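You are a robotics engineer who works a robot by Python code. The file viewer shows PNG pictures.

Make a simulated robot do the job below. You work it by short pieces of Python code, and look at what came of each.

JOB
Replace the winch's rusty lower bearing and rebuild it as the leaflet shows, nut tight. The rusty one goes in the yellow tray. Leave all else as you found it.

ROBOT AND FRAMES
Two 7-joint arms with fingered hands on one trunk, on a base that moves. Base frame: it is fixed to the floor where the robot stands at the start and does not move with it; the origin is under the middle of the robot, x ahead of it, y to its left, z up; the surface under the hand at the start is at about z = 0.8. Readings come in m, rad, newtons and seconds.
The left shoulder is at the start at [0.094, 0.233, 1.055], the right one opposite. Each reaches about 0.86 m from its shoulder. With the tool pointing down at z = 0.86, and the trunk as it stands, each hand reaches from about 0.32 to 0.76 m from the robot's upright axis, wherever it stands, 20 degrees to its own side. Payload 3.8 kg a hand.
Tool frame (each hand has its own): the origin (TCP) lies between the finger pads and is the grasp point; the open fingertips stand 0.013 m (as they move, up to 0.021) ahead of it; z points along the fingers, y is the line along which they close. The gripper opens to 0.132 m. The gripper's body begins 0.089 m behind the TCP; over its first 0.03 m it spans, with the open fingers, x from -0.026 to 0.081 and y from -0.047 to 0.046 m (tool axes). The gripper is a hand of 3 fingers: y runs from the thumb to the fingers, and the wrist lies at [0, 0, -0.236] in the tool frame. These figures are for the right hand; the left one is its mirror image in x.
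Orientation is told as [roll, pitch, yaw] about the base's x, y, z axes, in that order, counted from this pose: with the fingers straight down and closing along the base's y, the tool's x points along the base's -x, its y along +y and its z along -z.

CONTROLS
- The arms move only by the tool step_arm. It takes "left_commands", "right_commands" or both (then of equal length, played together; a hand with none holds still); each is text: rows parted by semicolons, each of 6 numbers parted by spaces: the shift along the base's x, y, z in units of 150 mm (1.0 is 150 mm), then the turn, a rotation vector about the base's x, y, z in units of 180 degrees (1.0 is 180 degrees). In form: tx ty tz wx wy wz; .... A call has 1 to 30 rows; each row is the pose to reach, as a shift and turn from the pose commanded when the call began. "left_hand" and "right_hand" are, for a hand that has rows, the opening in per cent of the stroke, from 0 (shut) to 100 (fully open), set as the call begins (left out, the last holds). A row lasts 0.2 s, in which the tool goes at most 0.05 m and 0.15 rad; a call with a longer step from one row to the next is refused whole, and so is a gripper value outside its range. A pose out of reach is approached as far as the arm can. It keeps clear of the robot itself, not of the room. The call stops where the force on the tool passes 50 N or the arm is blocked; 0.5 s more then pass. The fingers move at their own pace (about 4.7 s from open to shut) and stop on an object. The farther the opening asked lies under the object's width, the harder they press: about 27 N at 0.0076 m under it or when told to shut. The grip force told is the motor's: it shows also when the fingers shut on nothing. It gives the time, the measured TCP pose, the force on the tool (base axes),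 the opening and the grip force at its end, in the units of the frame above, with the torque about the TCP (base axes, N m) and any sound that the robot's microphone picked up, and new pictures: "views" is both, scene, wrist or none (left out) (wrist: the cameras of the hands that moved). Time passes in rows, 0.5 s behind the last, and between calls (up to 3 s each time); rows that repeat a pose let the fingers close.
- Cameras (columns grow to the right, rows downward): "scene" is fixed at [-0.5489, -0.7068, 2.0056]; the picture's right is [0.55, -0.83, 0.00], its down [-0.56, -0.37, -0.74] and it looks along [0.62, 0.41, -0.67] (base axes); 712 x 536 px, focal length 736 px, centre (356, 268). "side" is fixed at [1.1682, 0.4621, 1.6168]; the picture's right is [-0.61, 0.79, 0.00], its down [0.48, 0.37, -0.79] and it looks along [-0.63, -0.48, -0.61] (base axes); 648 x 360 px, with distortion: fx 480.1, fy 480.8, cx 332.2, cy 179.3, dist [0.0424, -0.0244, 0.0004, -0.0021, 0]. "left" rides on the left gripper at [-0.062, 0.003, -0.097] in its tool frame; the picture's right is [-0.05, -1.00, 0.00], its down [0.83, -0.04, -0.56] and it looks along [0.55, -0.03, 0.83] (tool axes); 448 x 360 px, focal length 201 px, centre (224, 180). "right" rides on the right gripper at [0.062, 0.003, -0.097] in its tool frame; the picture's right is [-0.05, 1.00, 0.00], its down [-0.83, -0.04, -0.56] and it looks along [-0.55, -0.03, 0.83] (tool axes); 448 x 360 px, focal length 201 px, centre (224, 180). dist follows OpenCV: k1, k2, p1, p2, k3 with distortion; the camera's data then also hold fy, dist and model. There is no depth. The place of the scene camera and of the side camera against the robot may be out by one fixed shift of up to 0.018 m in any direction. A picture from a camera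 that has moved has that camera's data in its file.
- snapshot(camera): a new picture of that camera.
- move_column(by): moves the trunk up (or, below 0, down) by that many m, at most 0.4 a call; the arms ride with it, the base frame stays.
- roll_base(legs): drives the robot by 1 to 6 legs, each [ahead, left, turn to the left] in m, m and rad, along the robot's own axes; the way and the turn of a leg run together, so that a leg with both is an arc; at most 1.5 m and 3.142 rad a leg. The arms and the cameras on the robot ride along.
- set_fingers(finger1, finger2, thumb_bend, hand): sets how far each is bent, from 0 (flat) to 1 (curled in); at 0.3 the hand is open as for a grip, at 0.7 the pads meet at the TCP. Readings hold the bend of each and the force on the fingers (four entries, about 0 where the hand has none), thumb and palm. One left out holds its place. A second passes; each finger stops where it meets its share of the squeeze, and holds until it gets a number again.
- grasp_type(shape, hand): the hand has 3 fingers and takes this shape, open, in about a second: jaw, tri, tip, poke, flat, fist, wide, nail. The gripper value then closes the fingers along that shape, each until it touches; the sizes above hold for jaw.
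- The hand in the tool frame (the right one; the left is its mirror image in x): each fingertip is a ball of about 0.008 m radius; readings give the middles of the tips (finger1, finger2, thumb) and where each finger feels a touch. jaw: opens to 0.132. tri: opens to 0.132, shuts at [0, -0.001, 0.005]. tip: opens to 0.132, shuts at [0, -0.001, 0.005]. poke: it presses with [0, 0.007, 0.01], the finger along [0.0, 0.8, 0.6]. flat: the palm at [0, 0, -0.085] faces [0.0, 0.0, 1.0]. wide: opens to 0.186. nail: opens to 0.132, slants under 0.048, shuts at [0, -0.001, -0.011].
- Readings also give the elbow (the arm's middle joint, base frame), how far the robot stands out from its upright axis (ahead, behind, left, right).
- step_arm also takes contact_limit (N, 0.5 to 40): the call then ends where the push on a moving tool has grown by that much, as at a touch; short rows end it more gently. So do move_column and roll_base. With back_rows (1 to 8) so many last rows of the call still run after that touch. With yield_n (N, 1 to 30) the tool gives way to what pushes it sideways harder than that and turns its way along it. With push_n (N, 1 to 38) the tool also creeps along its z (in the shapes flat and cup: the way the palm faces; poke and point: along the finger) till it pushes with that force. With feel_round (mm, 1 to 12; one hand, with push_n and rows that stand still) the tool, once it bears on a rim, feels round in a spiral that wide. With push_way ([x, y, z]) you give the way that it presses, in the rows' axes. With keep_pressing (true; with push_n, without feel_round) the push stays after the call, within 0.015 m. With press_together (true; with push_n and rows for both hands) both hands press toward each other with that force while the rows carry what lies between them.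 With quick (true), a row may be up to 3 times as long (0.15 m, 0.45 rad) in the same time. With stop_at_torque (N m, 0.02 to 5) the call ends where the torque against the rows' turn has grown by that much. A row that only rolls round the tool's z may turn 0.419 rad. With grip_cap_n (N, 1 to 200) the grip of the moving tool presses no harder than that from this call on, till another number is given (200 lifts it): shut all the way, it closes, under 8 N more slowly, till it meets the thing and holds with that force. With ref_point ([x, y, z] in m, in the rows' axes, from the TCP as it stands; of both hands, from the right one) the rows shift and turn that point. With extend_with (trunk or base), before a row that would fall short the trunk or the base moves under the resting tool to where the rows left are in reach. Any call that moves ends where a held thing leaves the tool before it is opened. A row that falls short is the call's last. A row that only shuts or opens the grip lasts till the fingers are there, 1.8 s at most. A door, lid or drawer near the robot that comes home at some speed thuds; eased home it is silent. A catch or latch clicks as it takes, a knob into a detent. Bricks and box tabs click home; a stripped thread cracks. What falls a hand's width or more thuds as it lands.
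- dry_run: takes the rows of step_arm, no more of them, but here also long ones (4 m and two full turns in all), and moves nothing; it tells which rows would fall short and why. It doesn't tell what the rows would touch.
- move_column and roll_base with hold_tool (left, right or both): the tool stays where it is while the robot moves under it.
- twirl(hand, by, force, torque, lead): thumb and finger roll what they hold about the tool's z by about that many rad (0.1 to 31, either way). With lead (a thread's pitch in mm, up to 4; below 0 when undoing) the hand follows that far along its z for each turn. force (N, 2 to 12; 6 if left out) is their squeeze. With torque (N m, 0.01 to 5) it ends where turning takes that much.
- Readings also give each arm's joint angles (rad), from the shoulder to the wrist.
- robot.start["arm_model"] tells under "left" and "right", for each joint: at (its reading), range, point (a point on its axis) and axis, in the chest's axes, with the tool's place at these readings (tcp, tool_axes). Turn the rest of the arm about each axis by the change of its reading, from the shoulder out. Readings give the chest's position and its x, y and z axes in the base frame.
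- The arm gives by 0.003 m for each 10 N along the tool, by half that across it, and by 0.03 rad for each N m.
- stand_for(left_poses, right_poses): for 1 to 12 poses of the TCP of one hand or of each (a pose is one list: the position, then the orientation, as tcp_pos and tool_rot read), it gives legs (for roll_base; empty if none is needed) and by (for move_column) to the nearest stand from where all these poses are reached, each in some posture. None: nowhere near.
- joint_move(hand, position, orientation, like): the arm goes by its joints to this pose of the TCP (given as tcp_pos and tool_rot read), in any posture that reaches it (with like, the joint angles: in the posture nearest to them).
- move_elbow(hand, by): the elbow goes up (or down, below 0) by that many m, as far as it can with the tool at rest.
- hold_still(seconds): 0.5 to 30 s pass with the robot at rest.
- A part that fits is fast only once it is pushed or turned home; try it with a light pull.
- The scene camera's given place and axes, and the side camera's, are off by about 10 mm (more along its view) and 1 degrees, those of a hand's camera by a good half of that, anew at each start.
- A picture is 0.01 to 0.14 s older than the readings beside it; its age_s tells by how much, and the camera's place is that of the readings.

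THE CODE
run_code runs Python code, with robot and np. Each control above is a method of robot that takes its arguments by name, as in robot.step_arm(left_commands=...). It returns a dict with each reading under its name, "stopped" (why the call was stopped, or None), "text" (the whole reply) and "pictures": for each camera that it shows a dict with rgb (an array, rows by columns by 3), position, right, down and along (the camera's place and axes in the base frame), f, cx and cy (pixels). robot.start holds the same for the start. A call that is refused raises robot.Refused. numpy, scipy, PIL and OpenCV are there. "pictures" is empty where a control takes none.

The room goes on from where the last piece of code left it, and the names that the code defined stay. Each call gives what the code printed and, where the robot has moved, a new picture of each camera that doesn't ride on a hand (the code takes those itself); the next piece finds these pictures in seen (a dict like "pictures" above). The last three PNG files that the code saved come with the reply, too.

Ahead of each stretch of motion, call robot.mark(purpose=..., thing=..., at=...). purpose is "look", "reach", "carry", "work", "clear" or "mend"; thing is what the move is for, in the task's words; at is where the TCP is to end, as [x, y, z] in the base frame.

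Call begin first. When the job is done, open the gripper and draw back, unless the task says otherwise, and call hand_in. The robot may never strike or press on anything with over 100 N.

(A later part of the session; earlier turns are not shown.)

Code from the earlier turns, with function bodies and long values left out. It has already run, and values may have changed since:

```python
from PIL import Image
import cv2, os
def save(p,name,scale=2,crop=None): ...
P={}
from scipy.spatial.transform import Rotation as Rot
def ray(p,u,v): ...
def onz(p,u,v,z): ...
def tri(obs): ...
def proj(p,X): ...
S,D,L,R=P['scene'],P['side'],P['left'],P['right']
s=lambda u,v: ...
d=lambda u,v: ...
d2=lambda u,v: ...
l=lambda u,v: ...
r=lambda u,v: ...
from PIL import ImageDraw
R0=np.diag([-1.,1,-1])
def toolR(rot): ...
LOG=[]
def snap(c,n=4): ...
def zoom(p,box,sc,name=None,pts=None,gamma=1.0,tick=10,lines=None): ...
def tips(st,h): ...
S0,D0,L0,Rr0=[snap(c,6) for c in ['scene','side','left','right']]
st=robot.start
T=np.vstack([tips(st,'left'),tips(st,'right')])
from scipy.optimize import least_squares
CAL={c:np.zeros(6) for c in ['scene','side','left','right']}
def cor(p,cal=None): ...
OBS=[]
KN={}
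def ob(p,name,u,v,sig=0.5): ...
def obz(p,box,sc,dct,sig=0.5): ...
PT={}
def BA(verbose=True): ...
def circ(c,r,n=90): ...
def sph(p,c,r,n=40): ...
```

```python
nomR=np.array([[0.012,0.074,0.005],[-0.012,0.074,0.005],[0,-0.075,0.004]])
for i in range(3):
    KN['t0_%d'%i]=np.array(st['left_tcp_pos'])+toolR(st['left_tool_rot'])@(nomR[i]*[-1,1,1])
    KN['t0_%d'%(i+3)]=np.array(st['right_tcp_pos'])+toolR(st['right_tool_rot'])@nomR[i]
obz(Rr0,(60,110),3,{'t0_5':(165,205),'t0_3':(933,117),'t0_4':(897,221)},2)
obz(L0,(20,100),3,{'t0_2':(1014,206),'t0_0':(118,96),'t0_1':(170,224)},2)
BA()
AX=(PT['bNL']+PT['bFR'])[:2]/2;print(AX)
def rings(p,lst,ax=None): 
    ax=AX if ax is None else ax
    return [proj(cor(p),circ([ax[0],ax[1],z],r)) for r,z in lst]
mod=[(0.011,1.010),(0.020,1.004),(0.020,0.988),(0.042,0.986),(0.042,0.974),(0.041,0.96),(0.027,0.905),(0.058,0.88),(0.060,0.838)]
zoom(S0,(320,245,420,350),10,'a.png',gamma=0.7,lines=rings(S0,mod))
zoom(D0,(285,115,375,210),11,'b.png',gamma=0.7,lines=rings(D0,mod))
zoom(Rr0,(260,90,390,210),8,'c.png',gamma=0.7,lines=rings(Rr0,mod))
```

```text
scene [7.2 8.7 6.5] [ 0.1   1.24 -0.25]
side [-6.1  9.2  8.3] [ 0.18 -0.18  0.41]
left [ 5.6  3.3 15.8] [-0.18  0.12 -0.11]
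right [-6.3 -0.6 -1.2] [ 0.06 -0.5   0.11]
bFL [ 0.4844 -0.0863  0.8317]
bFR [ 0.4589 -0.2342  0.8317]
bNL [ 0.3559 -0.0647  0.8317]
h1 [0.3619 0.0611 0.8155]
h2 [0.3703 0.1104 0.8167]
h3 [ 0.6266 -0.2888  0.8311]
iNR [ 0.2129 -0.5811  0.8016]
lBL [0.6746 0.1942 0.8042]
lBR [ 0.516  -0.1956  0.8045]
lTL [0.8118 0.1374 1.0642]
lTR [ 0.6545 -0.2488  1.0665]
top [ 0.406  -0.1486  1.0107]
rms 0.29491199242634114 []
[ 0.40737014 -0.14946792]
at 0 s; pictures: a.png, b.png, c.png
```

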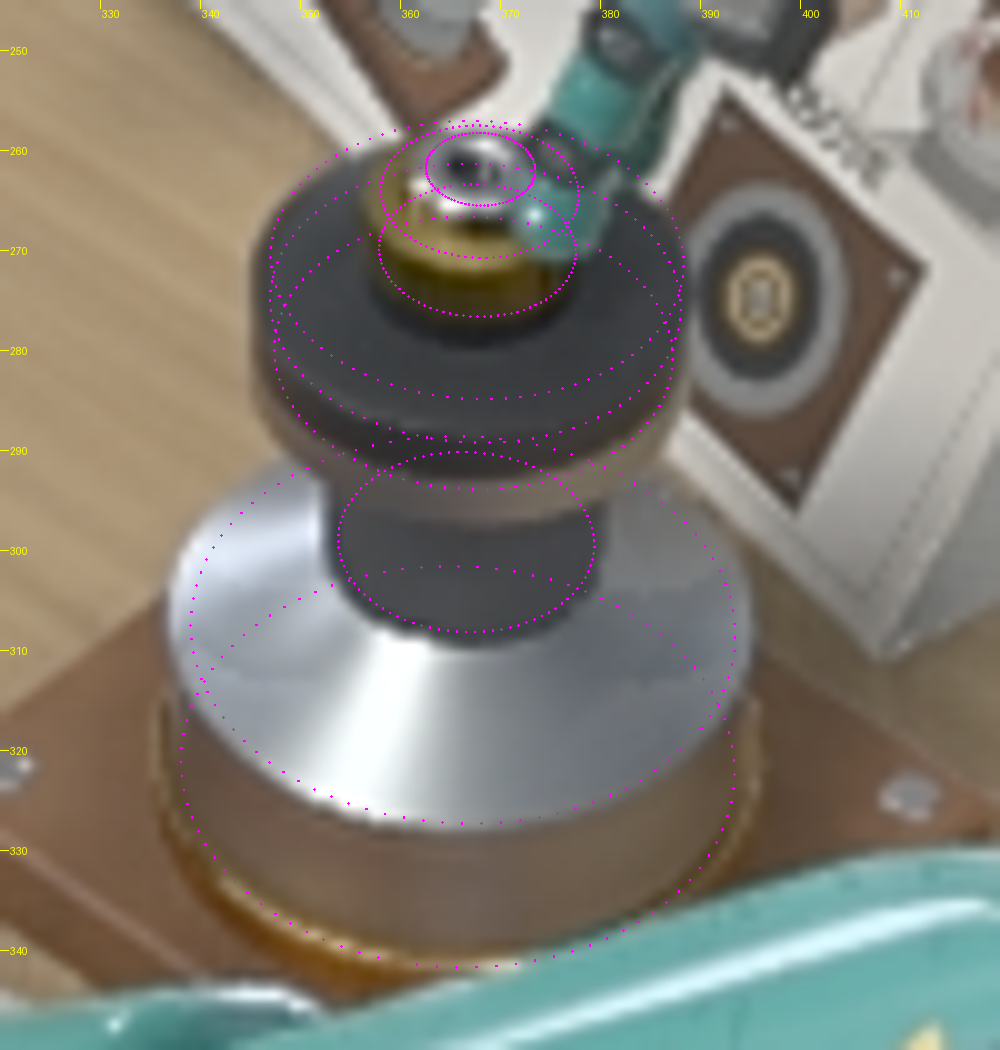

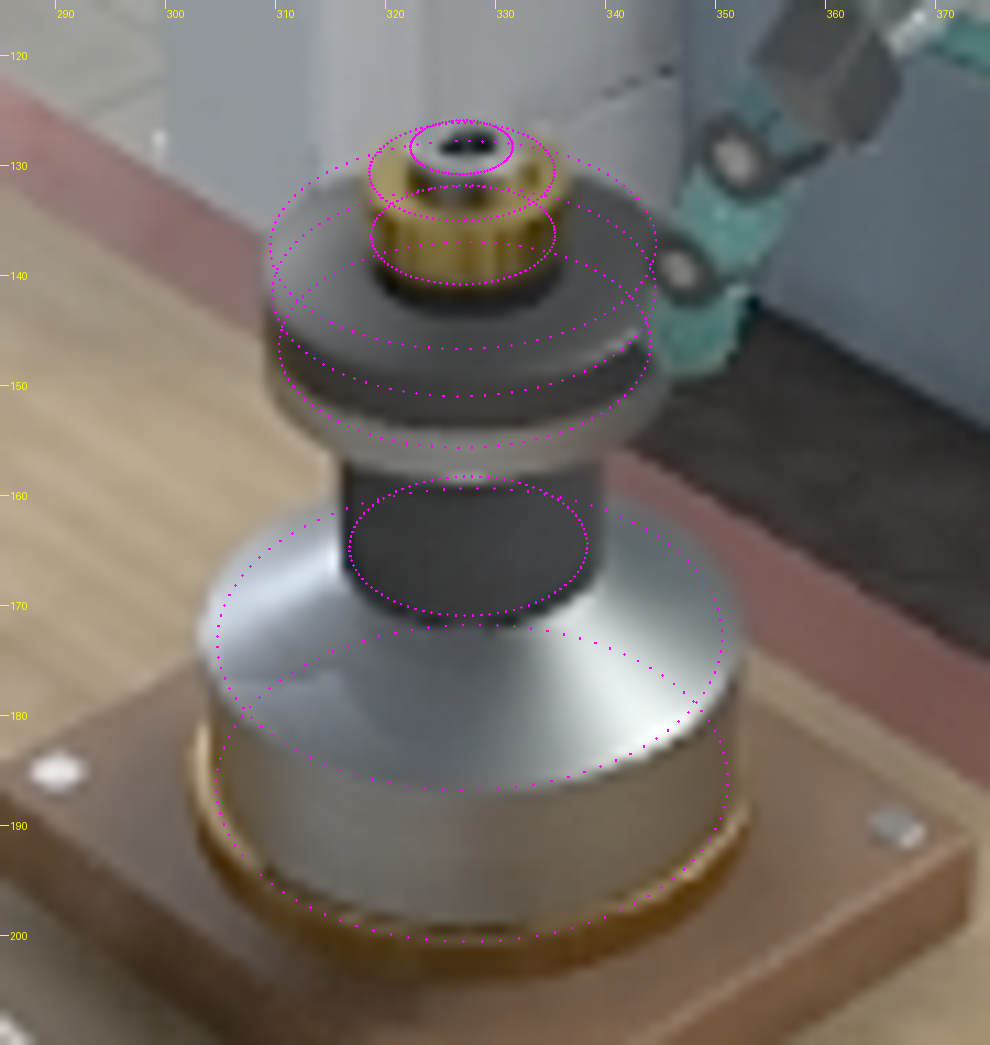

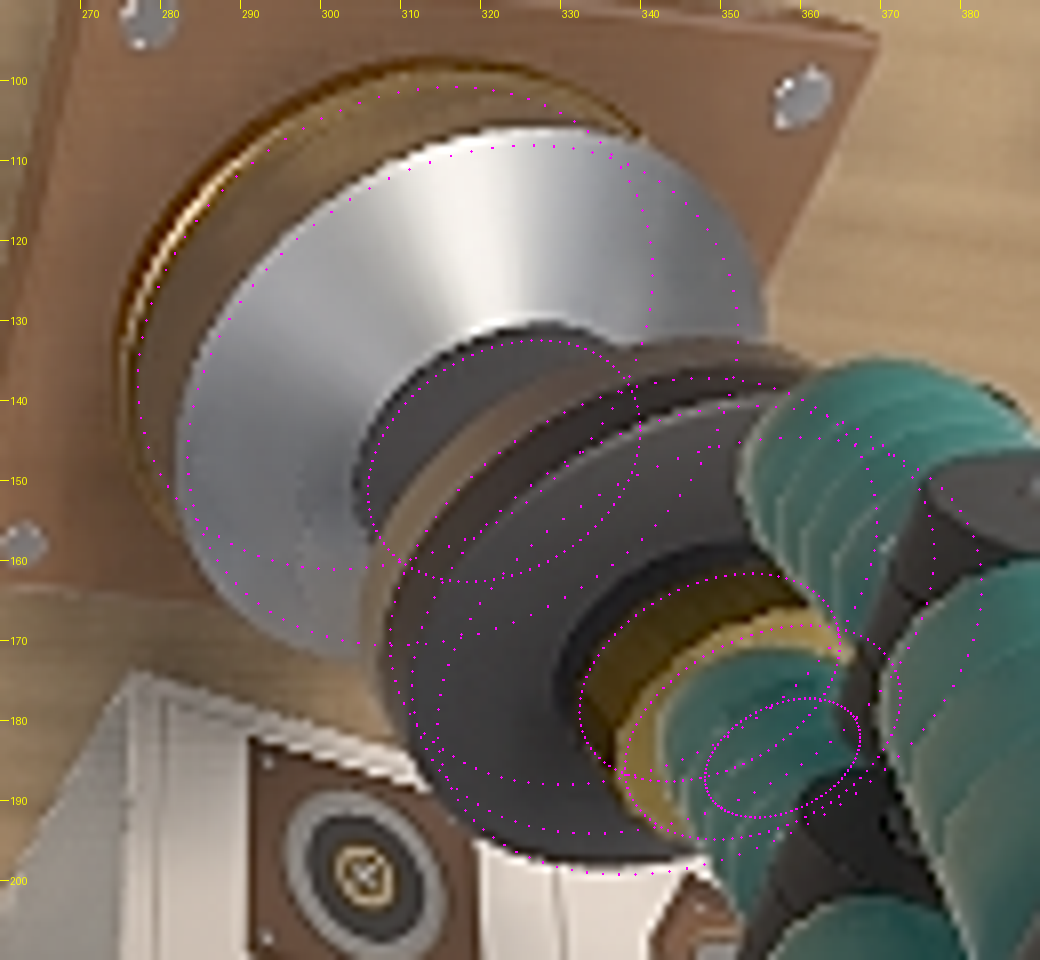

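```python
AX=np.array([0.4062,-0.1487])
ST=dict(robot.start)
CMD={h:[np.array(ST[h+'_tcp_pos']),np.array(ST[h+'_tool_rot'])] for h in['left','right']}
def upd(r):
    for k,v in r.items():
        if k!='pictures': ST[k]=v
    return r
def resync(h,rot=True):
    CMD[h][0]=np.array(ST[h+'_tcp_pos'])
    if rot:
        e=np.array(ST[h+'_tool_rot']);e[2]+=2*np.pi*np.round((CMD[h][1][2]-e[2])/(2*np.pi));CMD[h][1]=e
def path(h,wps,v=0.04,w=0.13,n=None,hold=0,ease=True):
    pts=[np.r_[CMD[h][0],CMD[h][1]]]
    for p,e in wps:
        p=pts[-1][:3] if p is None else p
        e=pts[-1][3:] if e is None else ([0,0,e] if np.isscalar(e) else e)
        pts.append(np.r_[p,e])
    pts=np.array(pts,float)
    seg=np.maximum(np.linalg.norm(np.diff(pts[:,:3],axis=0),axis=1)/v,np.linalg.norm(np.diff(pts[:,3:],axis=0),axis=1)/w)+1e-9
    cum=np.r_[0,np.cumsum(seg)]
    m=max(1,int(np.ceil(cum[-1]+(1 if ease and cum[-1]>1.5 else 0)-1e-6)))
    if n: m=max(m,n)
    wt=np.ones(m)
    if ease and m>2: wt[0]=wt[-1]=0.5
    s_=np.cumsum(wt)/wt.sum()*cum[-1]
    out=np.stack([np.interp(s_,cum,pts[:,i]) for i in range(6)],1)
    return np.vstack([out]+[out[-1:]]*hold)
def rows(h,ps):
    p0,e0=CMD[h];Ri=Rot.from_euler('xyz',e0).inv();out=[];prev=np.zeros(3)
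    for q in ps:
        rv=(Rot.from_euler('xyz',q[3:])*Ri).as_rotvec();a=np.linalg.norm(rv)
        if a>1e-6:
            alt=rv*(1-2*np.pi/a)
            if np.linalg.norm(alt-prev)<np.linalg.norm(rv-prev): rv=alt
        prev=rv
        out.append(' '.join('%.5f'%x for x in np.r_[(q[:3]-p0)/0.15,rv/np.pi]))
    return '; '.join(out)
def show(h):
    print(h,'t',ST['time'],'pos',ST[h+'_tcp_pos'],'rot',ST[h+'_tool_rot'],'F',ST[h+'_contact_force'],'M',ST[h+'_moment'],'w',ST[h+'_width'],'g',ST[h+'_grip_force'])
    print('   ff',ST[h+'_finger forces'],'tips',ST[h+'_fingertips'],'q',ST[h+'_joint angles'])
def go(right=None,left=None,dry=False,v=0.04,w=0.13,n=None,hold=0,ease=True,quiet=False,**kw):
    W={h:x for h,x in(('right',right),('left',left)) if x is not None}
    m=max(len(path(h,x,v,w,n,0,ease)) for h,x in W.items())
    PS={h:path(h,x,v,w,m,hold,ease) for h,x in W.items()}
    a={h+'_commands':rows(h,ps) for h,ps in PS.items()}
    if dry:
        r=robot.dry_run(**a);print(m,r['text']);return r
    r=upd(robot.step_arm(**a,**kw))
    for h,ps in PS.items():
        CMD[h]=[ps[-1,:3].copy(),ps[-1,3:].copy()]
        if r['stopped'] or any(k in kw for k in('push_n','yield_n')): resync(h)
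        if not quiet: show(h)
    if r['stopped']: print('STOPPED',r['stopped'])
    extra=[ln for ln in r['text'].split('\n') if not ln.startswith(('left_','right_','time','trunk','robot x','stands','chest'))]
    if extra: print(extra)
    return r
def snap(c,n=4):
    ims=[]
    for i in range(n):
        rr=robot.snapshot(camera=c);p=dict(rr['pictures'][c]);ims.append(p['rgb'].astype(float))
    p['rgb']=np.clip(np.mean(ims,0),0,255).round().astype(np.uint8);p['cam']=c
    p['st']=dict(ST);LOG.append(p);p['id']=len(LOG)-1
    return p
go(right=[([*AX,1.07],0.15)],left=[([0.44,0.13,1.04],2.4)],dry=True)
go(right=[([*AX,1.07],0.15)],left=[([0.44,0.13,1.04],1.57)],dry=True)
```

```text
20 every row is in reach
left fingertips at the last pose, as now bent (base frame): [[0.381, 0.085, 1.035], [0.398, 0.068, 1.035], [0.49, 0.186, 1.036]]
right fingertips at the last pose, as now bent (base frame): [[0.384, -0.078, 1.065], [0.408, -0.075, 1.065], [0.418, -0.224, 1.066]]
14 every row is in reach
left fingertips at the last pose, as now bent (base frame): [[0.366, 0.143, 1.035], [0.365, 0.119, 1.035], [0.514, 0.131, 1.036]]
right fingertips at the last pose, as now bent (base frame): [[0.384, -0.078, 1.065], [0.408, -0.075, 1.065], [0.418, -0.224, 1.066]]
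at 0 s; pictures: scene, side
```

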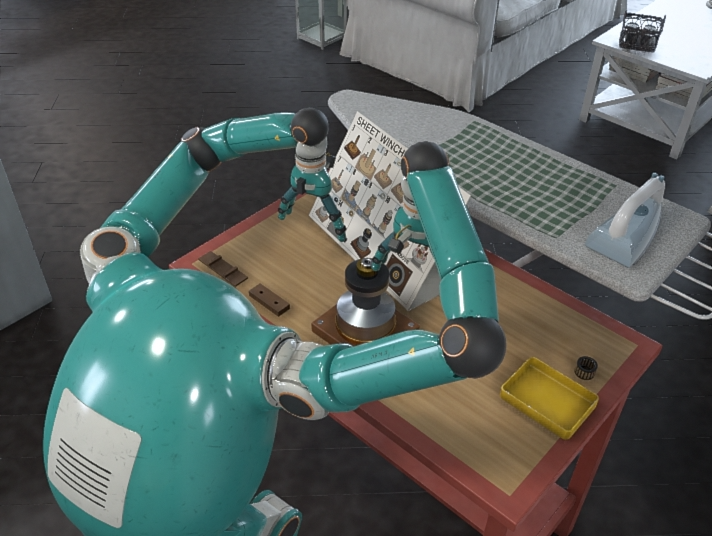

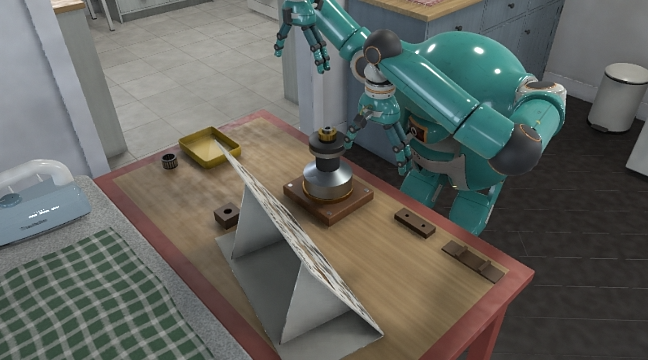

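```python
robot.mark(purpose='reach',thing='nut',at=[*AX,1.006])
go(right=[([*AX,1.07],0.3)],left=[([0.46,0.11,1.03],1.0),([0.48,0.15,1.02],2.3)],w=0.145)
R1=snap('right',8);L1=snap('left',8);S1=snap('scene');D1=snap('side')
def leaf(p,name,box=(0,0,1,1),W=1400):
    a,b,c=PT['lTL'],PT['lTR'],PT['lBL'];d_=PT['lBR']
    H=int(W*0.297/0.42*(box[3]-box[1])/(box[2]-box[0]))
    u,v=np.meshgrid(np.linspace(box[0],box[2],W),np.linspace(box[1],box[3],H));u=u.reshape(-1,1);v=v.reshape(-1,1)
    X=a*(1-u)*(1-v)+b*u*(1-v)+c*(1-u)*v+d_*u*v
    uv=(proj(cor(p),X)-0.5).astype(np.float32).reshape(H,W,2)
    Image.fromarray(cv2.remap(p['rgb'],uv[...,0],uv[...,1],cv2.INTER_LANCZOS4)).save(name)
leaf(R1,'a.png');leaf(L1,'b.png');zoom(R1,(0,0,448,360),3,'c.png',tick=20)
```

```text
right t 3.9 pos [0.4065, -0.1486, 1.0706] rot [-0.001, 0.002, 0.299] F [0.0, 0.3, 0.0] M [-0.01, 0.03, -0.01] w 0.1315 g 0.0
   ff [0.1, 0.0, 0.1, 0.0, 0.0, 0.1] tips [[0.0121, 0.0732, 0.0053], [-0.0119, 0.0743, 0.0053], [-0.0001, -0.0749, 0.004]] q [-0.267, 2.562, 1.388, 1.731, 2.295, -1.696, -0.782]
left t 3.9 pos [0.4789, 0.1516, 1.0206] rot [-0.001, 0.004, 2.301] F [0.0, 0.3, -0.6] M [0.03, 0.02, 0.01] w 0.1321 g 0.0
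   ff [0.0, 0.0, 0.0, 0.0, 0.0, 0.0] tips [[-0.012, 0.0743, 0.0057], [0.0119, 0.0741, 0.0046], [-0.0006, -0.0748, 0.0043]] q [2.485, 1.203, -1.473, 1.763, -1.091, 1.695, 1.847]
["left joints allow a turn about the tool's z of: [4.887, -1.222]", "right joints allow a turn about the tool's z of: [3.665, -2.269]"]
at 4 s; pictures: scene, side, a.png, b.png, c.png
```

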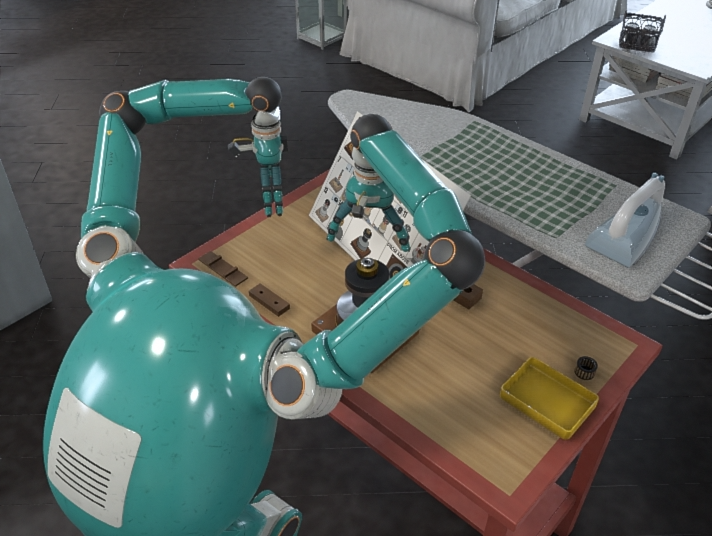

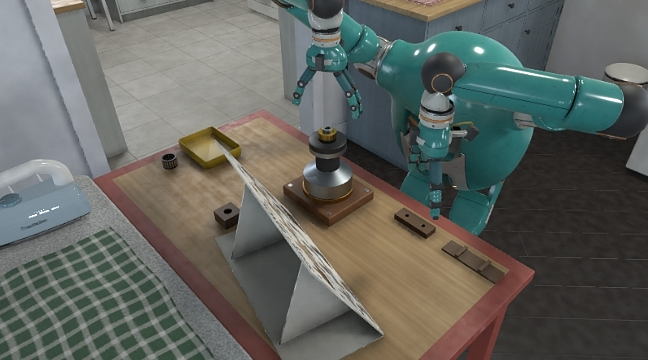

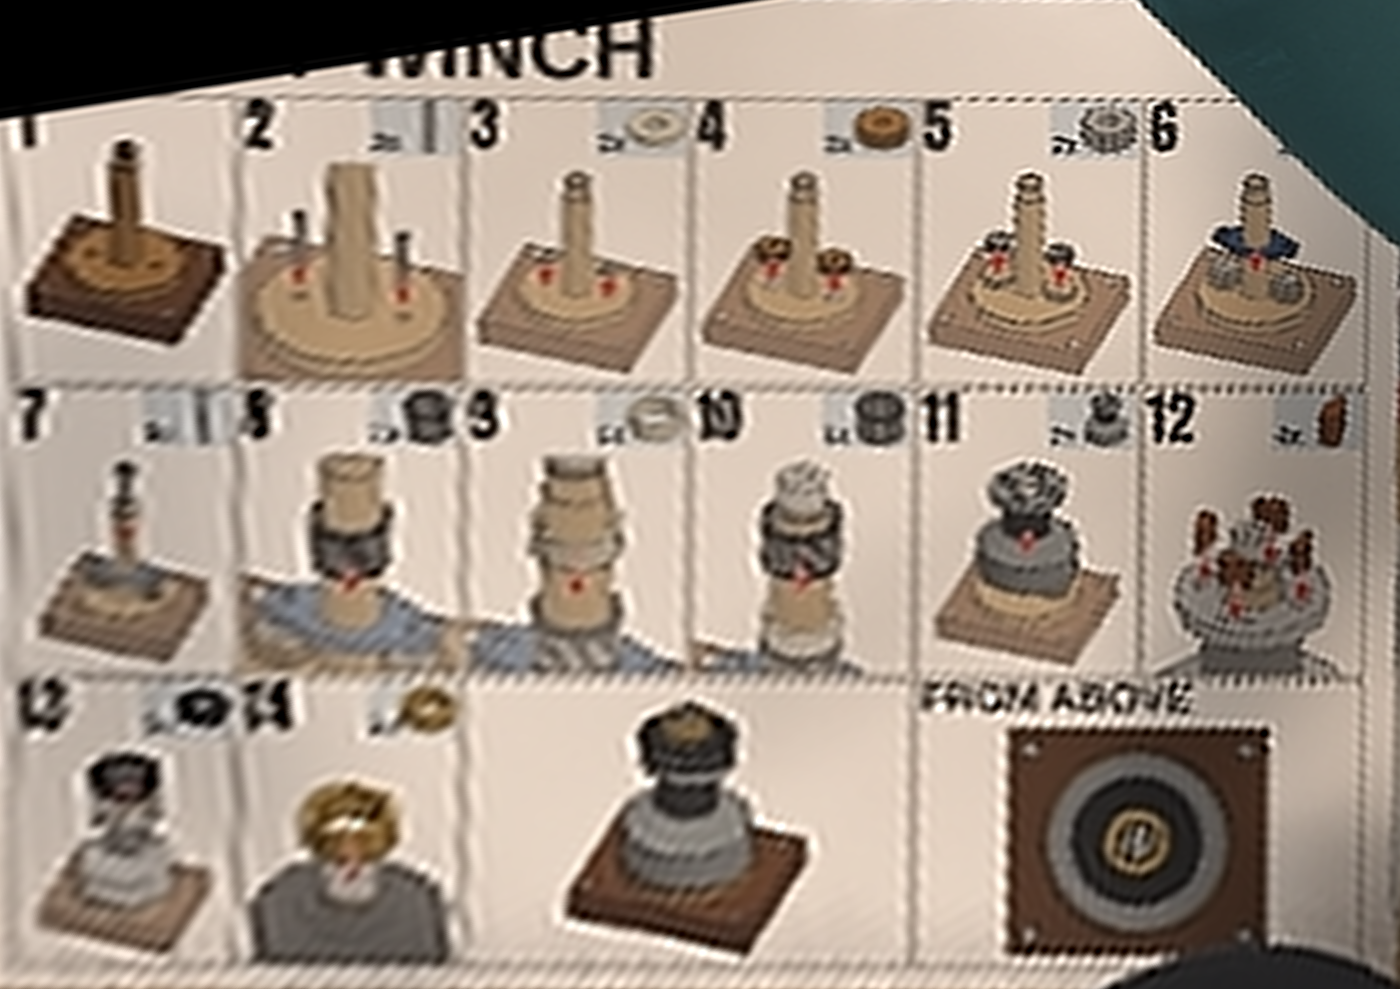

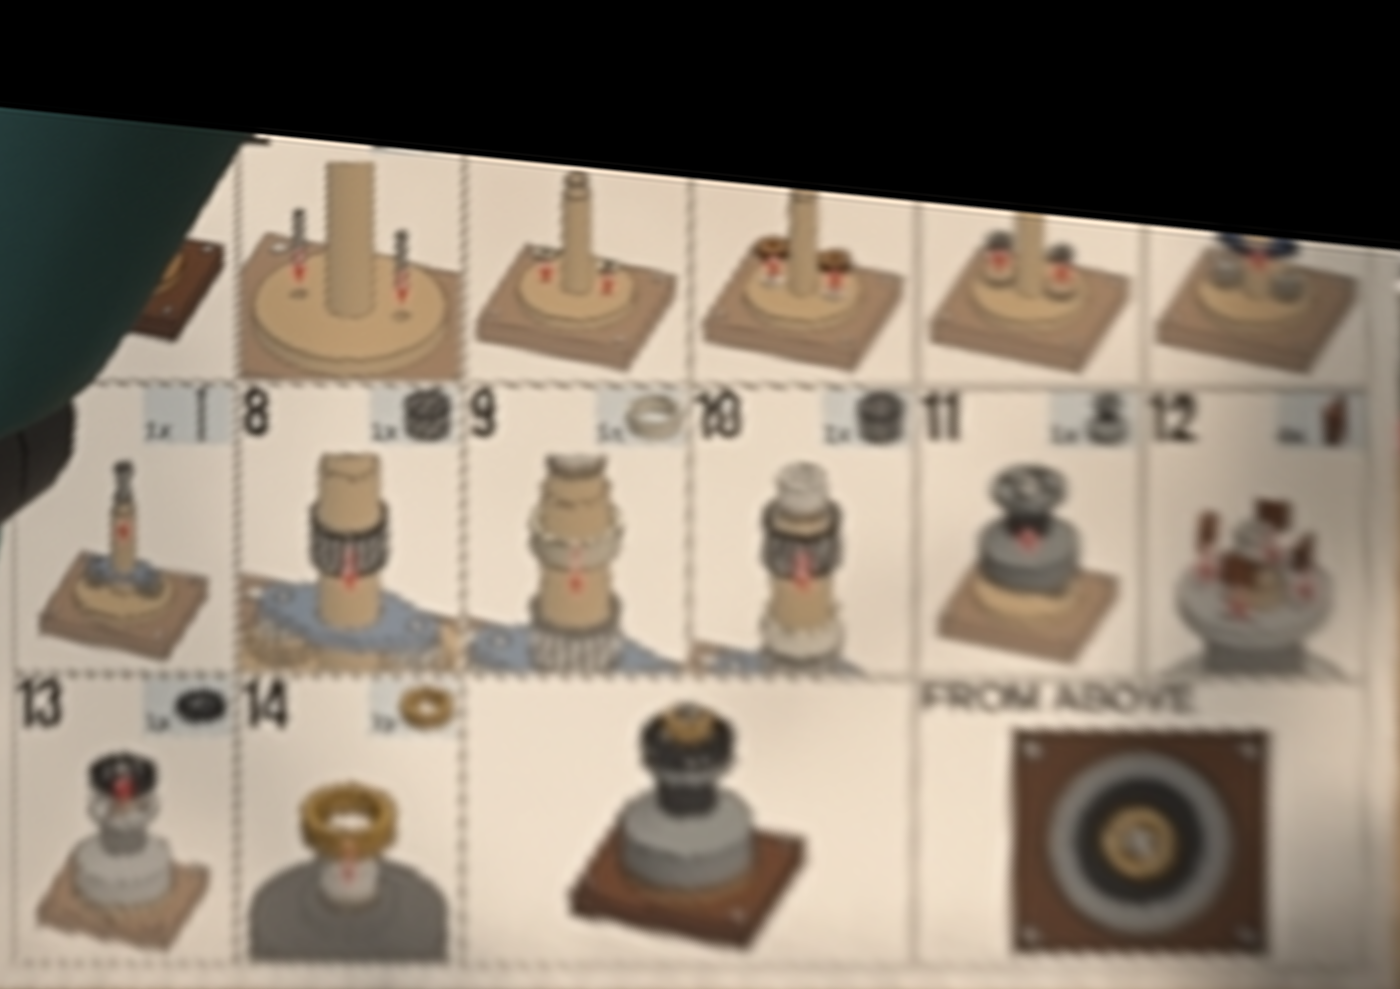

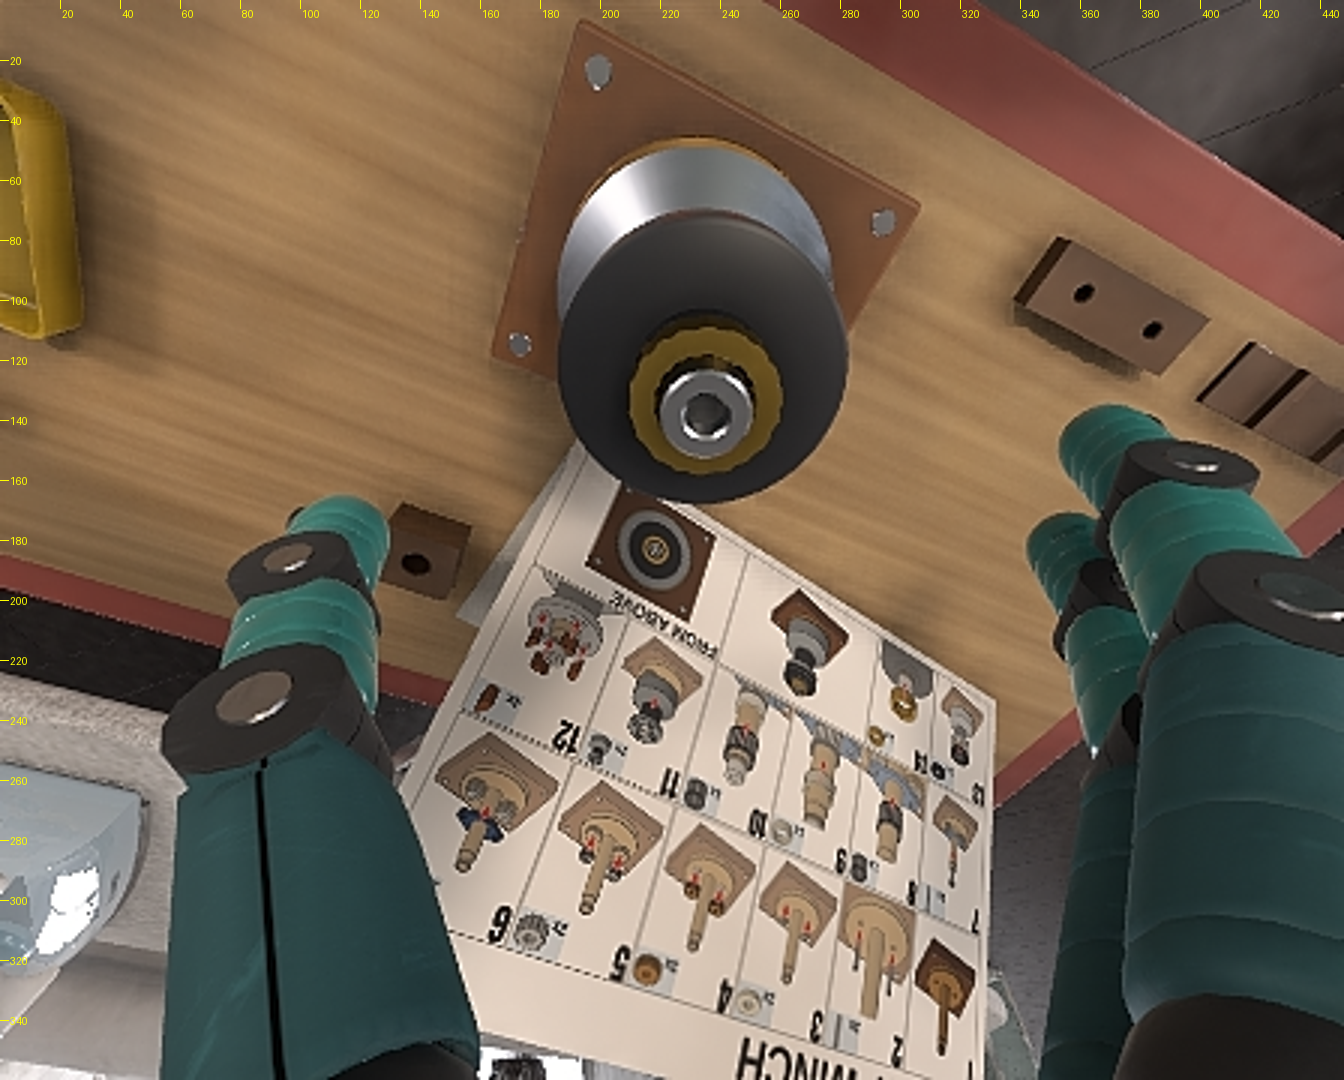

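```python
def patches(p,names,name,r=10,sc=12,cols=5,gamma=0.8):
    ims=[]
    for n in names:
        X=PT.get(n,KN.get(n));uv=proj(cor(p),X)[0];b=(int(uv[0])-r,int(uv[1])-r,int(uv[0])+r,int(uv[1])+r)
        im=zoom(p,b,sc,pts=[uv],tick=5,gamma=gamma);ImageDraw.Draw(im).text((60,2*r*sc-14),'%s %d %s %.1f %.1f'%(p['cam'],p['id'],n,*uv),fill='cyan');ims.append(im)
    if name: sheet(ims,name,cols)
    return ims
def sheet(ims,name,cols=5):
    w_=max(i.width for i in ims);h_=max(i.height for i in ims)
    o=Image.new('RGB',(w_*min(cols,len(ims)),h_*((len(ims)-1)//cols+1)))
    for i,im in enumerate(ims): o.paste(im,(w_*(i%cols),h_*(i//cols)))
    o.save(name)
PT['bNR']=PT['bNL']+PT['bFR']-PT['bFL']
ims=patches(R1,['bNL','bNR','bFR','h1','h2','h3','top','lBL'],None)+patches(L1,['bFL','lBL','lBR'],None)+patches(S1,['h3','h2','h1','top'],None)
sheet(ims,'a.png');zoom(L1,(0,0,448,360),2.5,'b.png',tick=20)
print(ST['robot x, y, heading'],ST['chest position'],ST['chest axes'])
```

```text
[-0.0013, 0.0018, 0.001] [0.0474, 0.001, 1.0466] [[0.8728, 0.0, -0.4881], [0.0, 1.0, 0.0], [0.4881, 0.0, 0.8728]]
at 4 s; pictures: a.png, b.png
```

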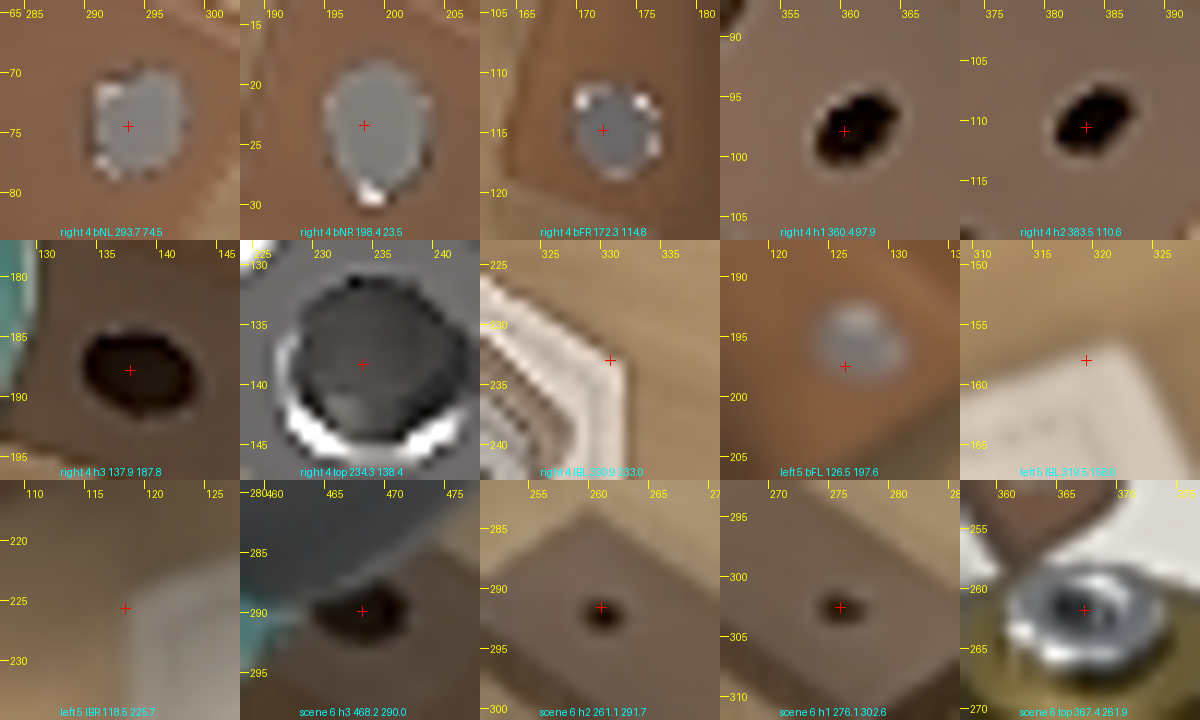

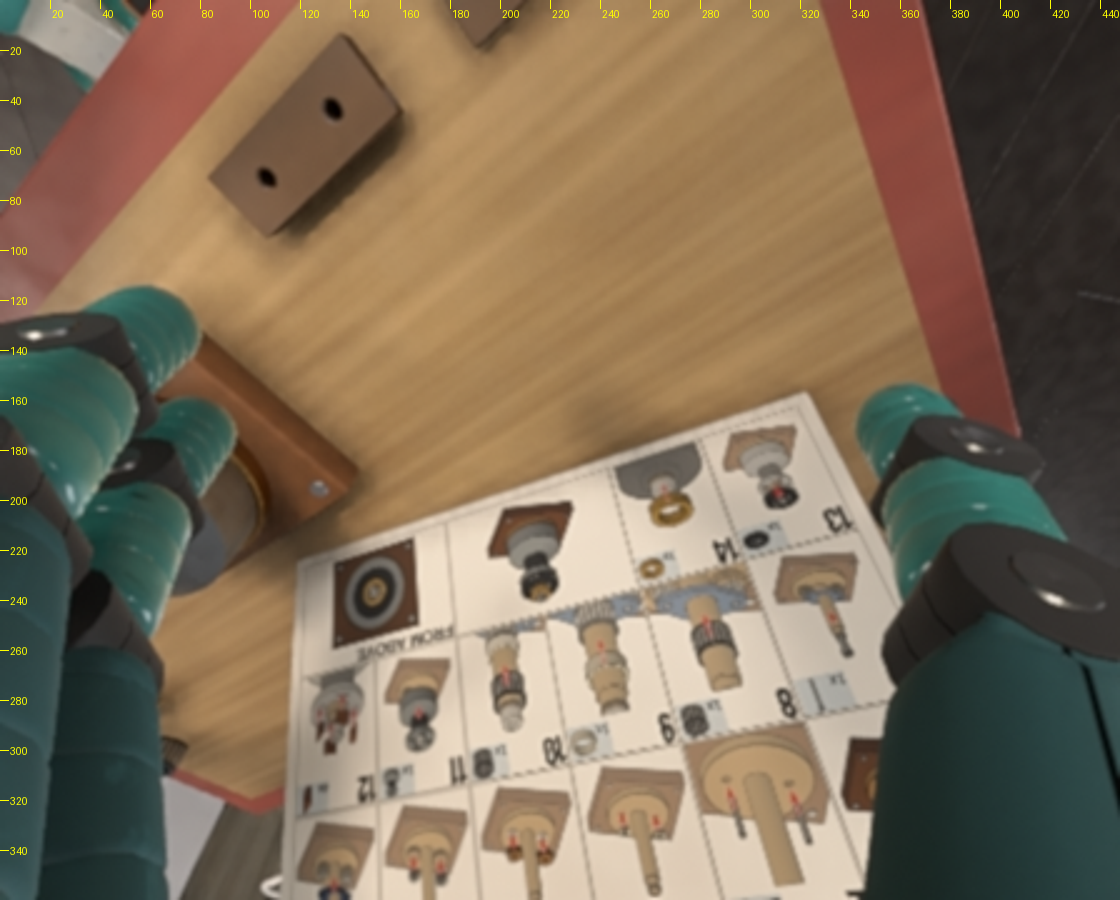

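```python
obz(R1,(0,0),1,{'bNL':(294.5,74.0),'bNR':(199.4,24.0),'bFR':(173.4,114.7),'h1':(361.4,97.7),'h2':(384.0,110.0),'h3':(138.6,188.0),'top':(235.5,138.0)},0.4)
ob(R1,'lBL',332.2,233,0.8)
obz(L1,(0,0),1,{'bFL':(127.6,195.6),'h1':(106.8,71),'h2':(133.3,43.5)},0.5)
obz(L1,(0,0),1,{'lBL':(322.5,156.3),'lBR':(119,224.3)},1)
obz(S1,(0,0),1,{'h3':(468,290),'h2':(261.2,292.2)},0.4)
BA()
print((PT['bNL']+PT['bFR']+PT['bNR']+PT['bFL'])/4)
AX=PT['top'][:2].copy()
mod=[(0.0125,1.0105),(0.021,1.002),(0.021,0.987),(0.021,0.979),(0.045,0.979),(0.045,0.967),(0.062,0.884)]
zoom(R1,(175,35,295,175),8,'a.png',gamma=0.6,lines=rings(R1,mod))
T1=np.vstack([tips(ST,'left'),tips(ST,'right')])
zoom(S1,(255,180,425,290),7,'b.png',lines=[sph(cor(S1),t,0.008) for t in T1])
zoom(D1,(280,80,460,230),6,'c.png',lines=[sph(cor(D1),t,0.008) for t in T1])
```

```text
scene [12.4  7.3 -2.3] [ 0.03  1.01 -0.2 ]
side [-7.2  8.7  2.1] [ 0.09 -0.08  0.23]
left [ 5.6  3.3 16.1] [-0.24 -0.07 -0.4 ]
right [-7.1 -0.1 -1.4] [ 0.22 -0.39  0.05]
bFL [ 0.484  -0.0854  0.8296]
bFR [ 0.4587 -0.2335  0.8296]
bNL [ 0.3546 -0.0637  0.8296]
bNR [ 0.33   -0.2122  0.8296]
h1 [0.3604 0.0631 0.8138]
h2 [0.3686 0.113  0.8136]
h3 [ 0.6277 -0.2881  0.8285]
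iNR [ 0.2122 -0.5835  0.7989]
lBL [0.6746 0.1979 0.8024]
lBR [ 0.5159 -0.1948  0.8023]
lTL [0.8132 0.1393 1.0638]
lTR [ 0.656  -0.2487  1.0654]
top [ 0.4059 -0.1482  1.0099]
rms 0.42687801065408565 []
[ 0.40684358 -0.14871683  0.82962243]
at 4 s; pictures: a.png, b.png, c.png
```

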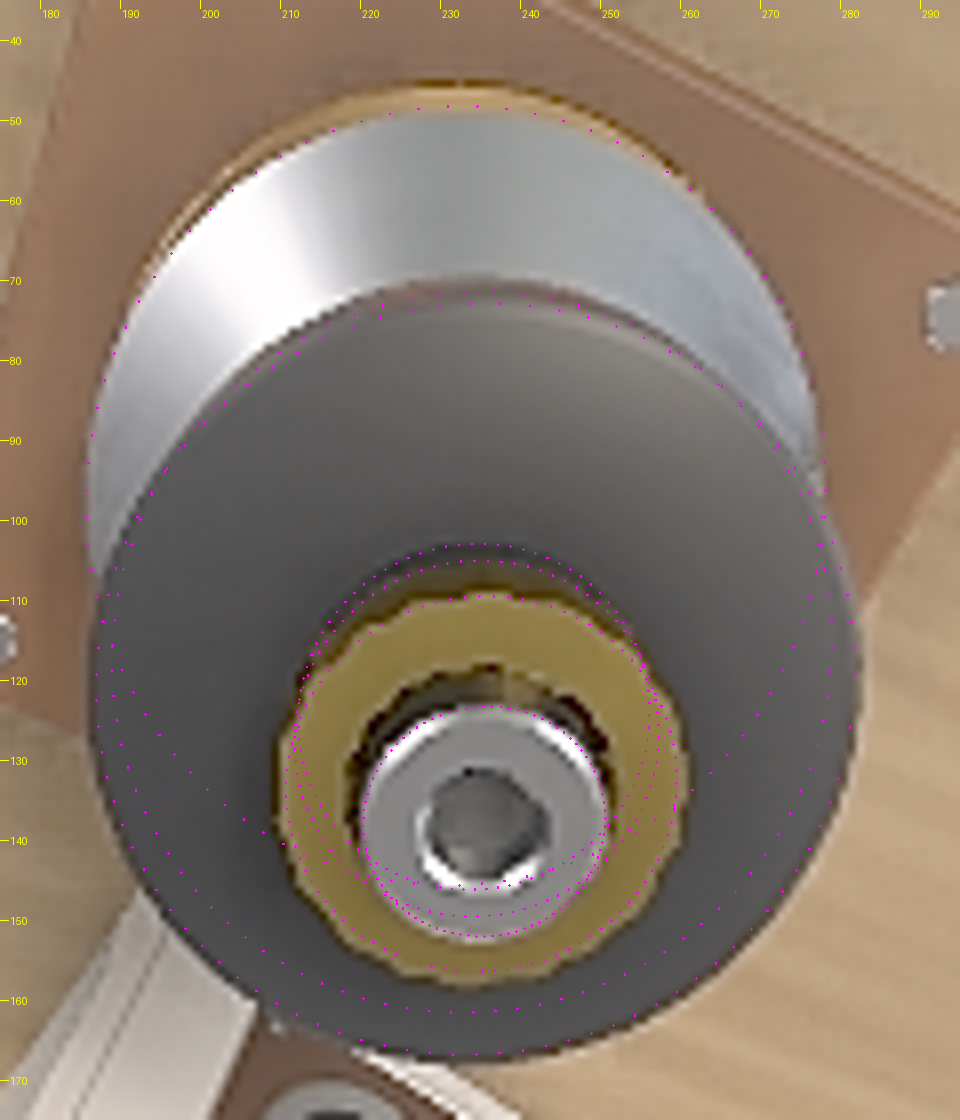

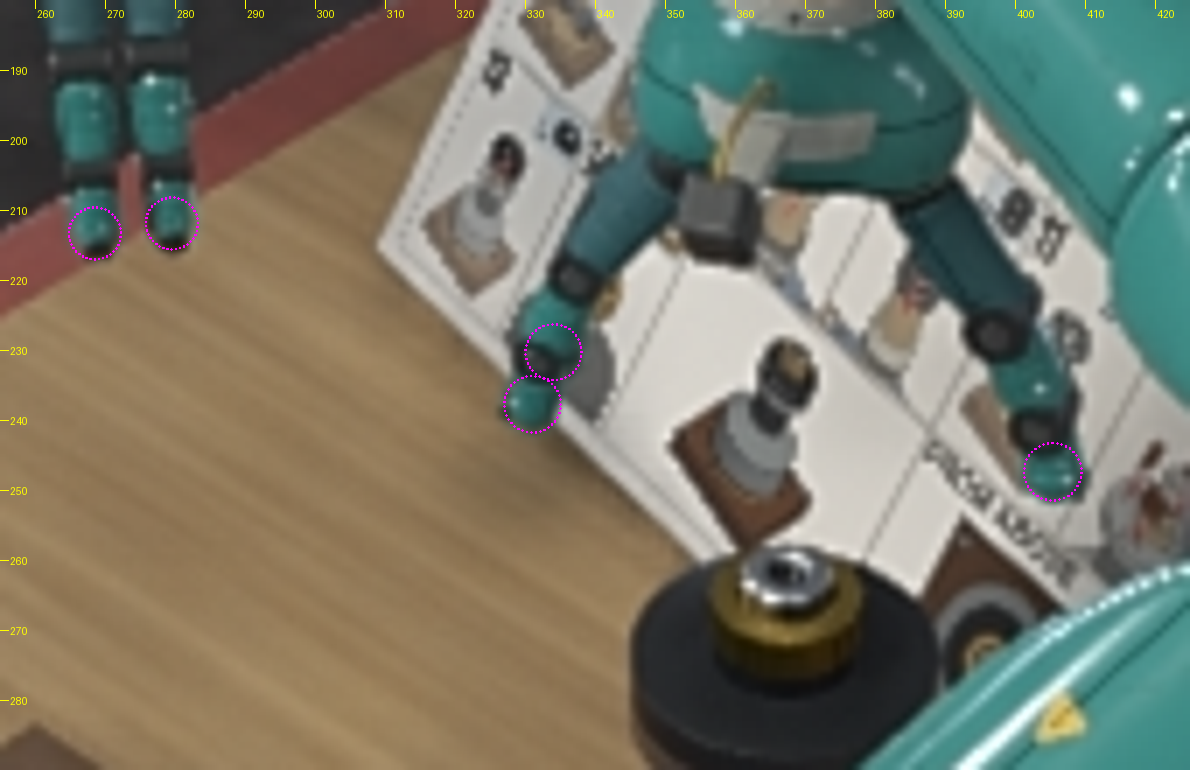

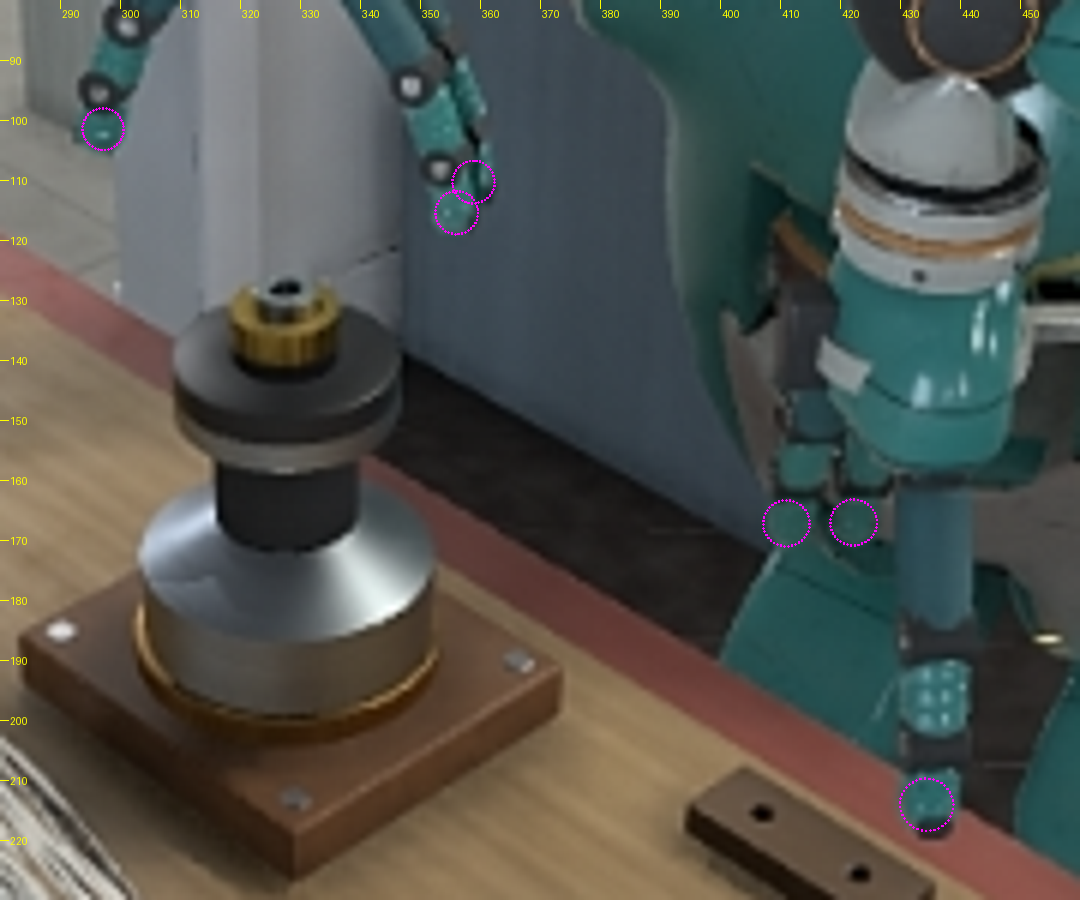

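```python
AX=np.array([0.4063,-0.1483])
try:
    go(right=[([*AX,1.007],-3.1)],w=0.35,right_hand=48)
except robot.Refused as e:
    print(e)
    go(right=[([*AX,1.007],-3.1)],w=0.148,right_hand=48)
R2=snap('right');D2=snap('side');S2=snap('scene')
zoom(R2,(0,0,448,360),2.5,'a.png',tick=20,gamma=0.7,lines=rings(R2,mod[:2]+mod[4:5]))
sheet([zoom(D2,(290,100,370,170),8,gamma=.7),zoom(S2,(330,230,410,300),8,gamma=.7)],'b.png')
```

```text
row 1 steps farther than a row can; nothing moved
right t 9.1 pos [0.406, -0.1478, 1.0075] rot [-0.002, -0.004, -3.099] F [-0.7, 0.0, -0.3] M [0.0, -0.01, 0.02] w 0.0628 g 0.0
   ff [0.0, 0.0, 0.0, 0.0, 0.1, 0.0] tips [[0.0124, 0.0389, 0.0051], [-0.0121, 0.039, 0.0063], [-0.0003, -0.0412, 0.0035]] q [-0.178, 2.559, 1.138, 1.887, 2.307, -1.459, 2.59]
["right joints allow a turn about the tool's z of: [0.349, -5.76]"]
at 9 s; pictures: scene, side, a.png, b.png
```

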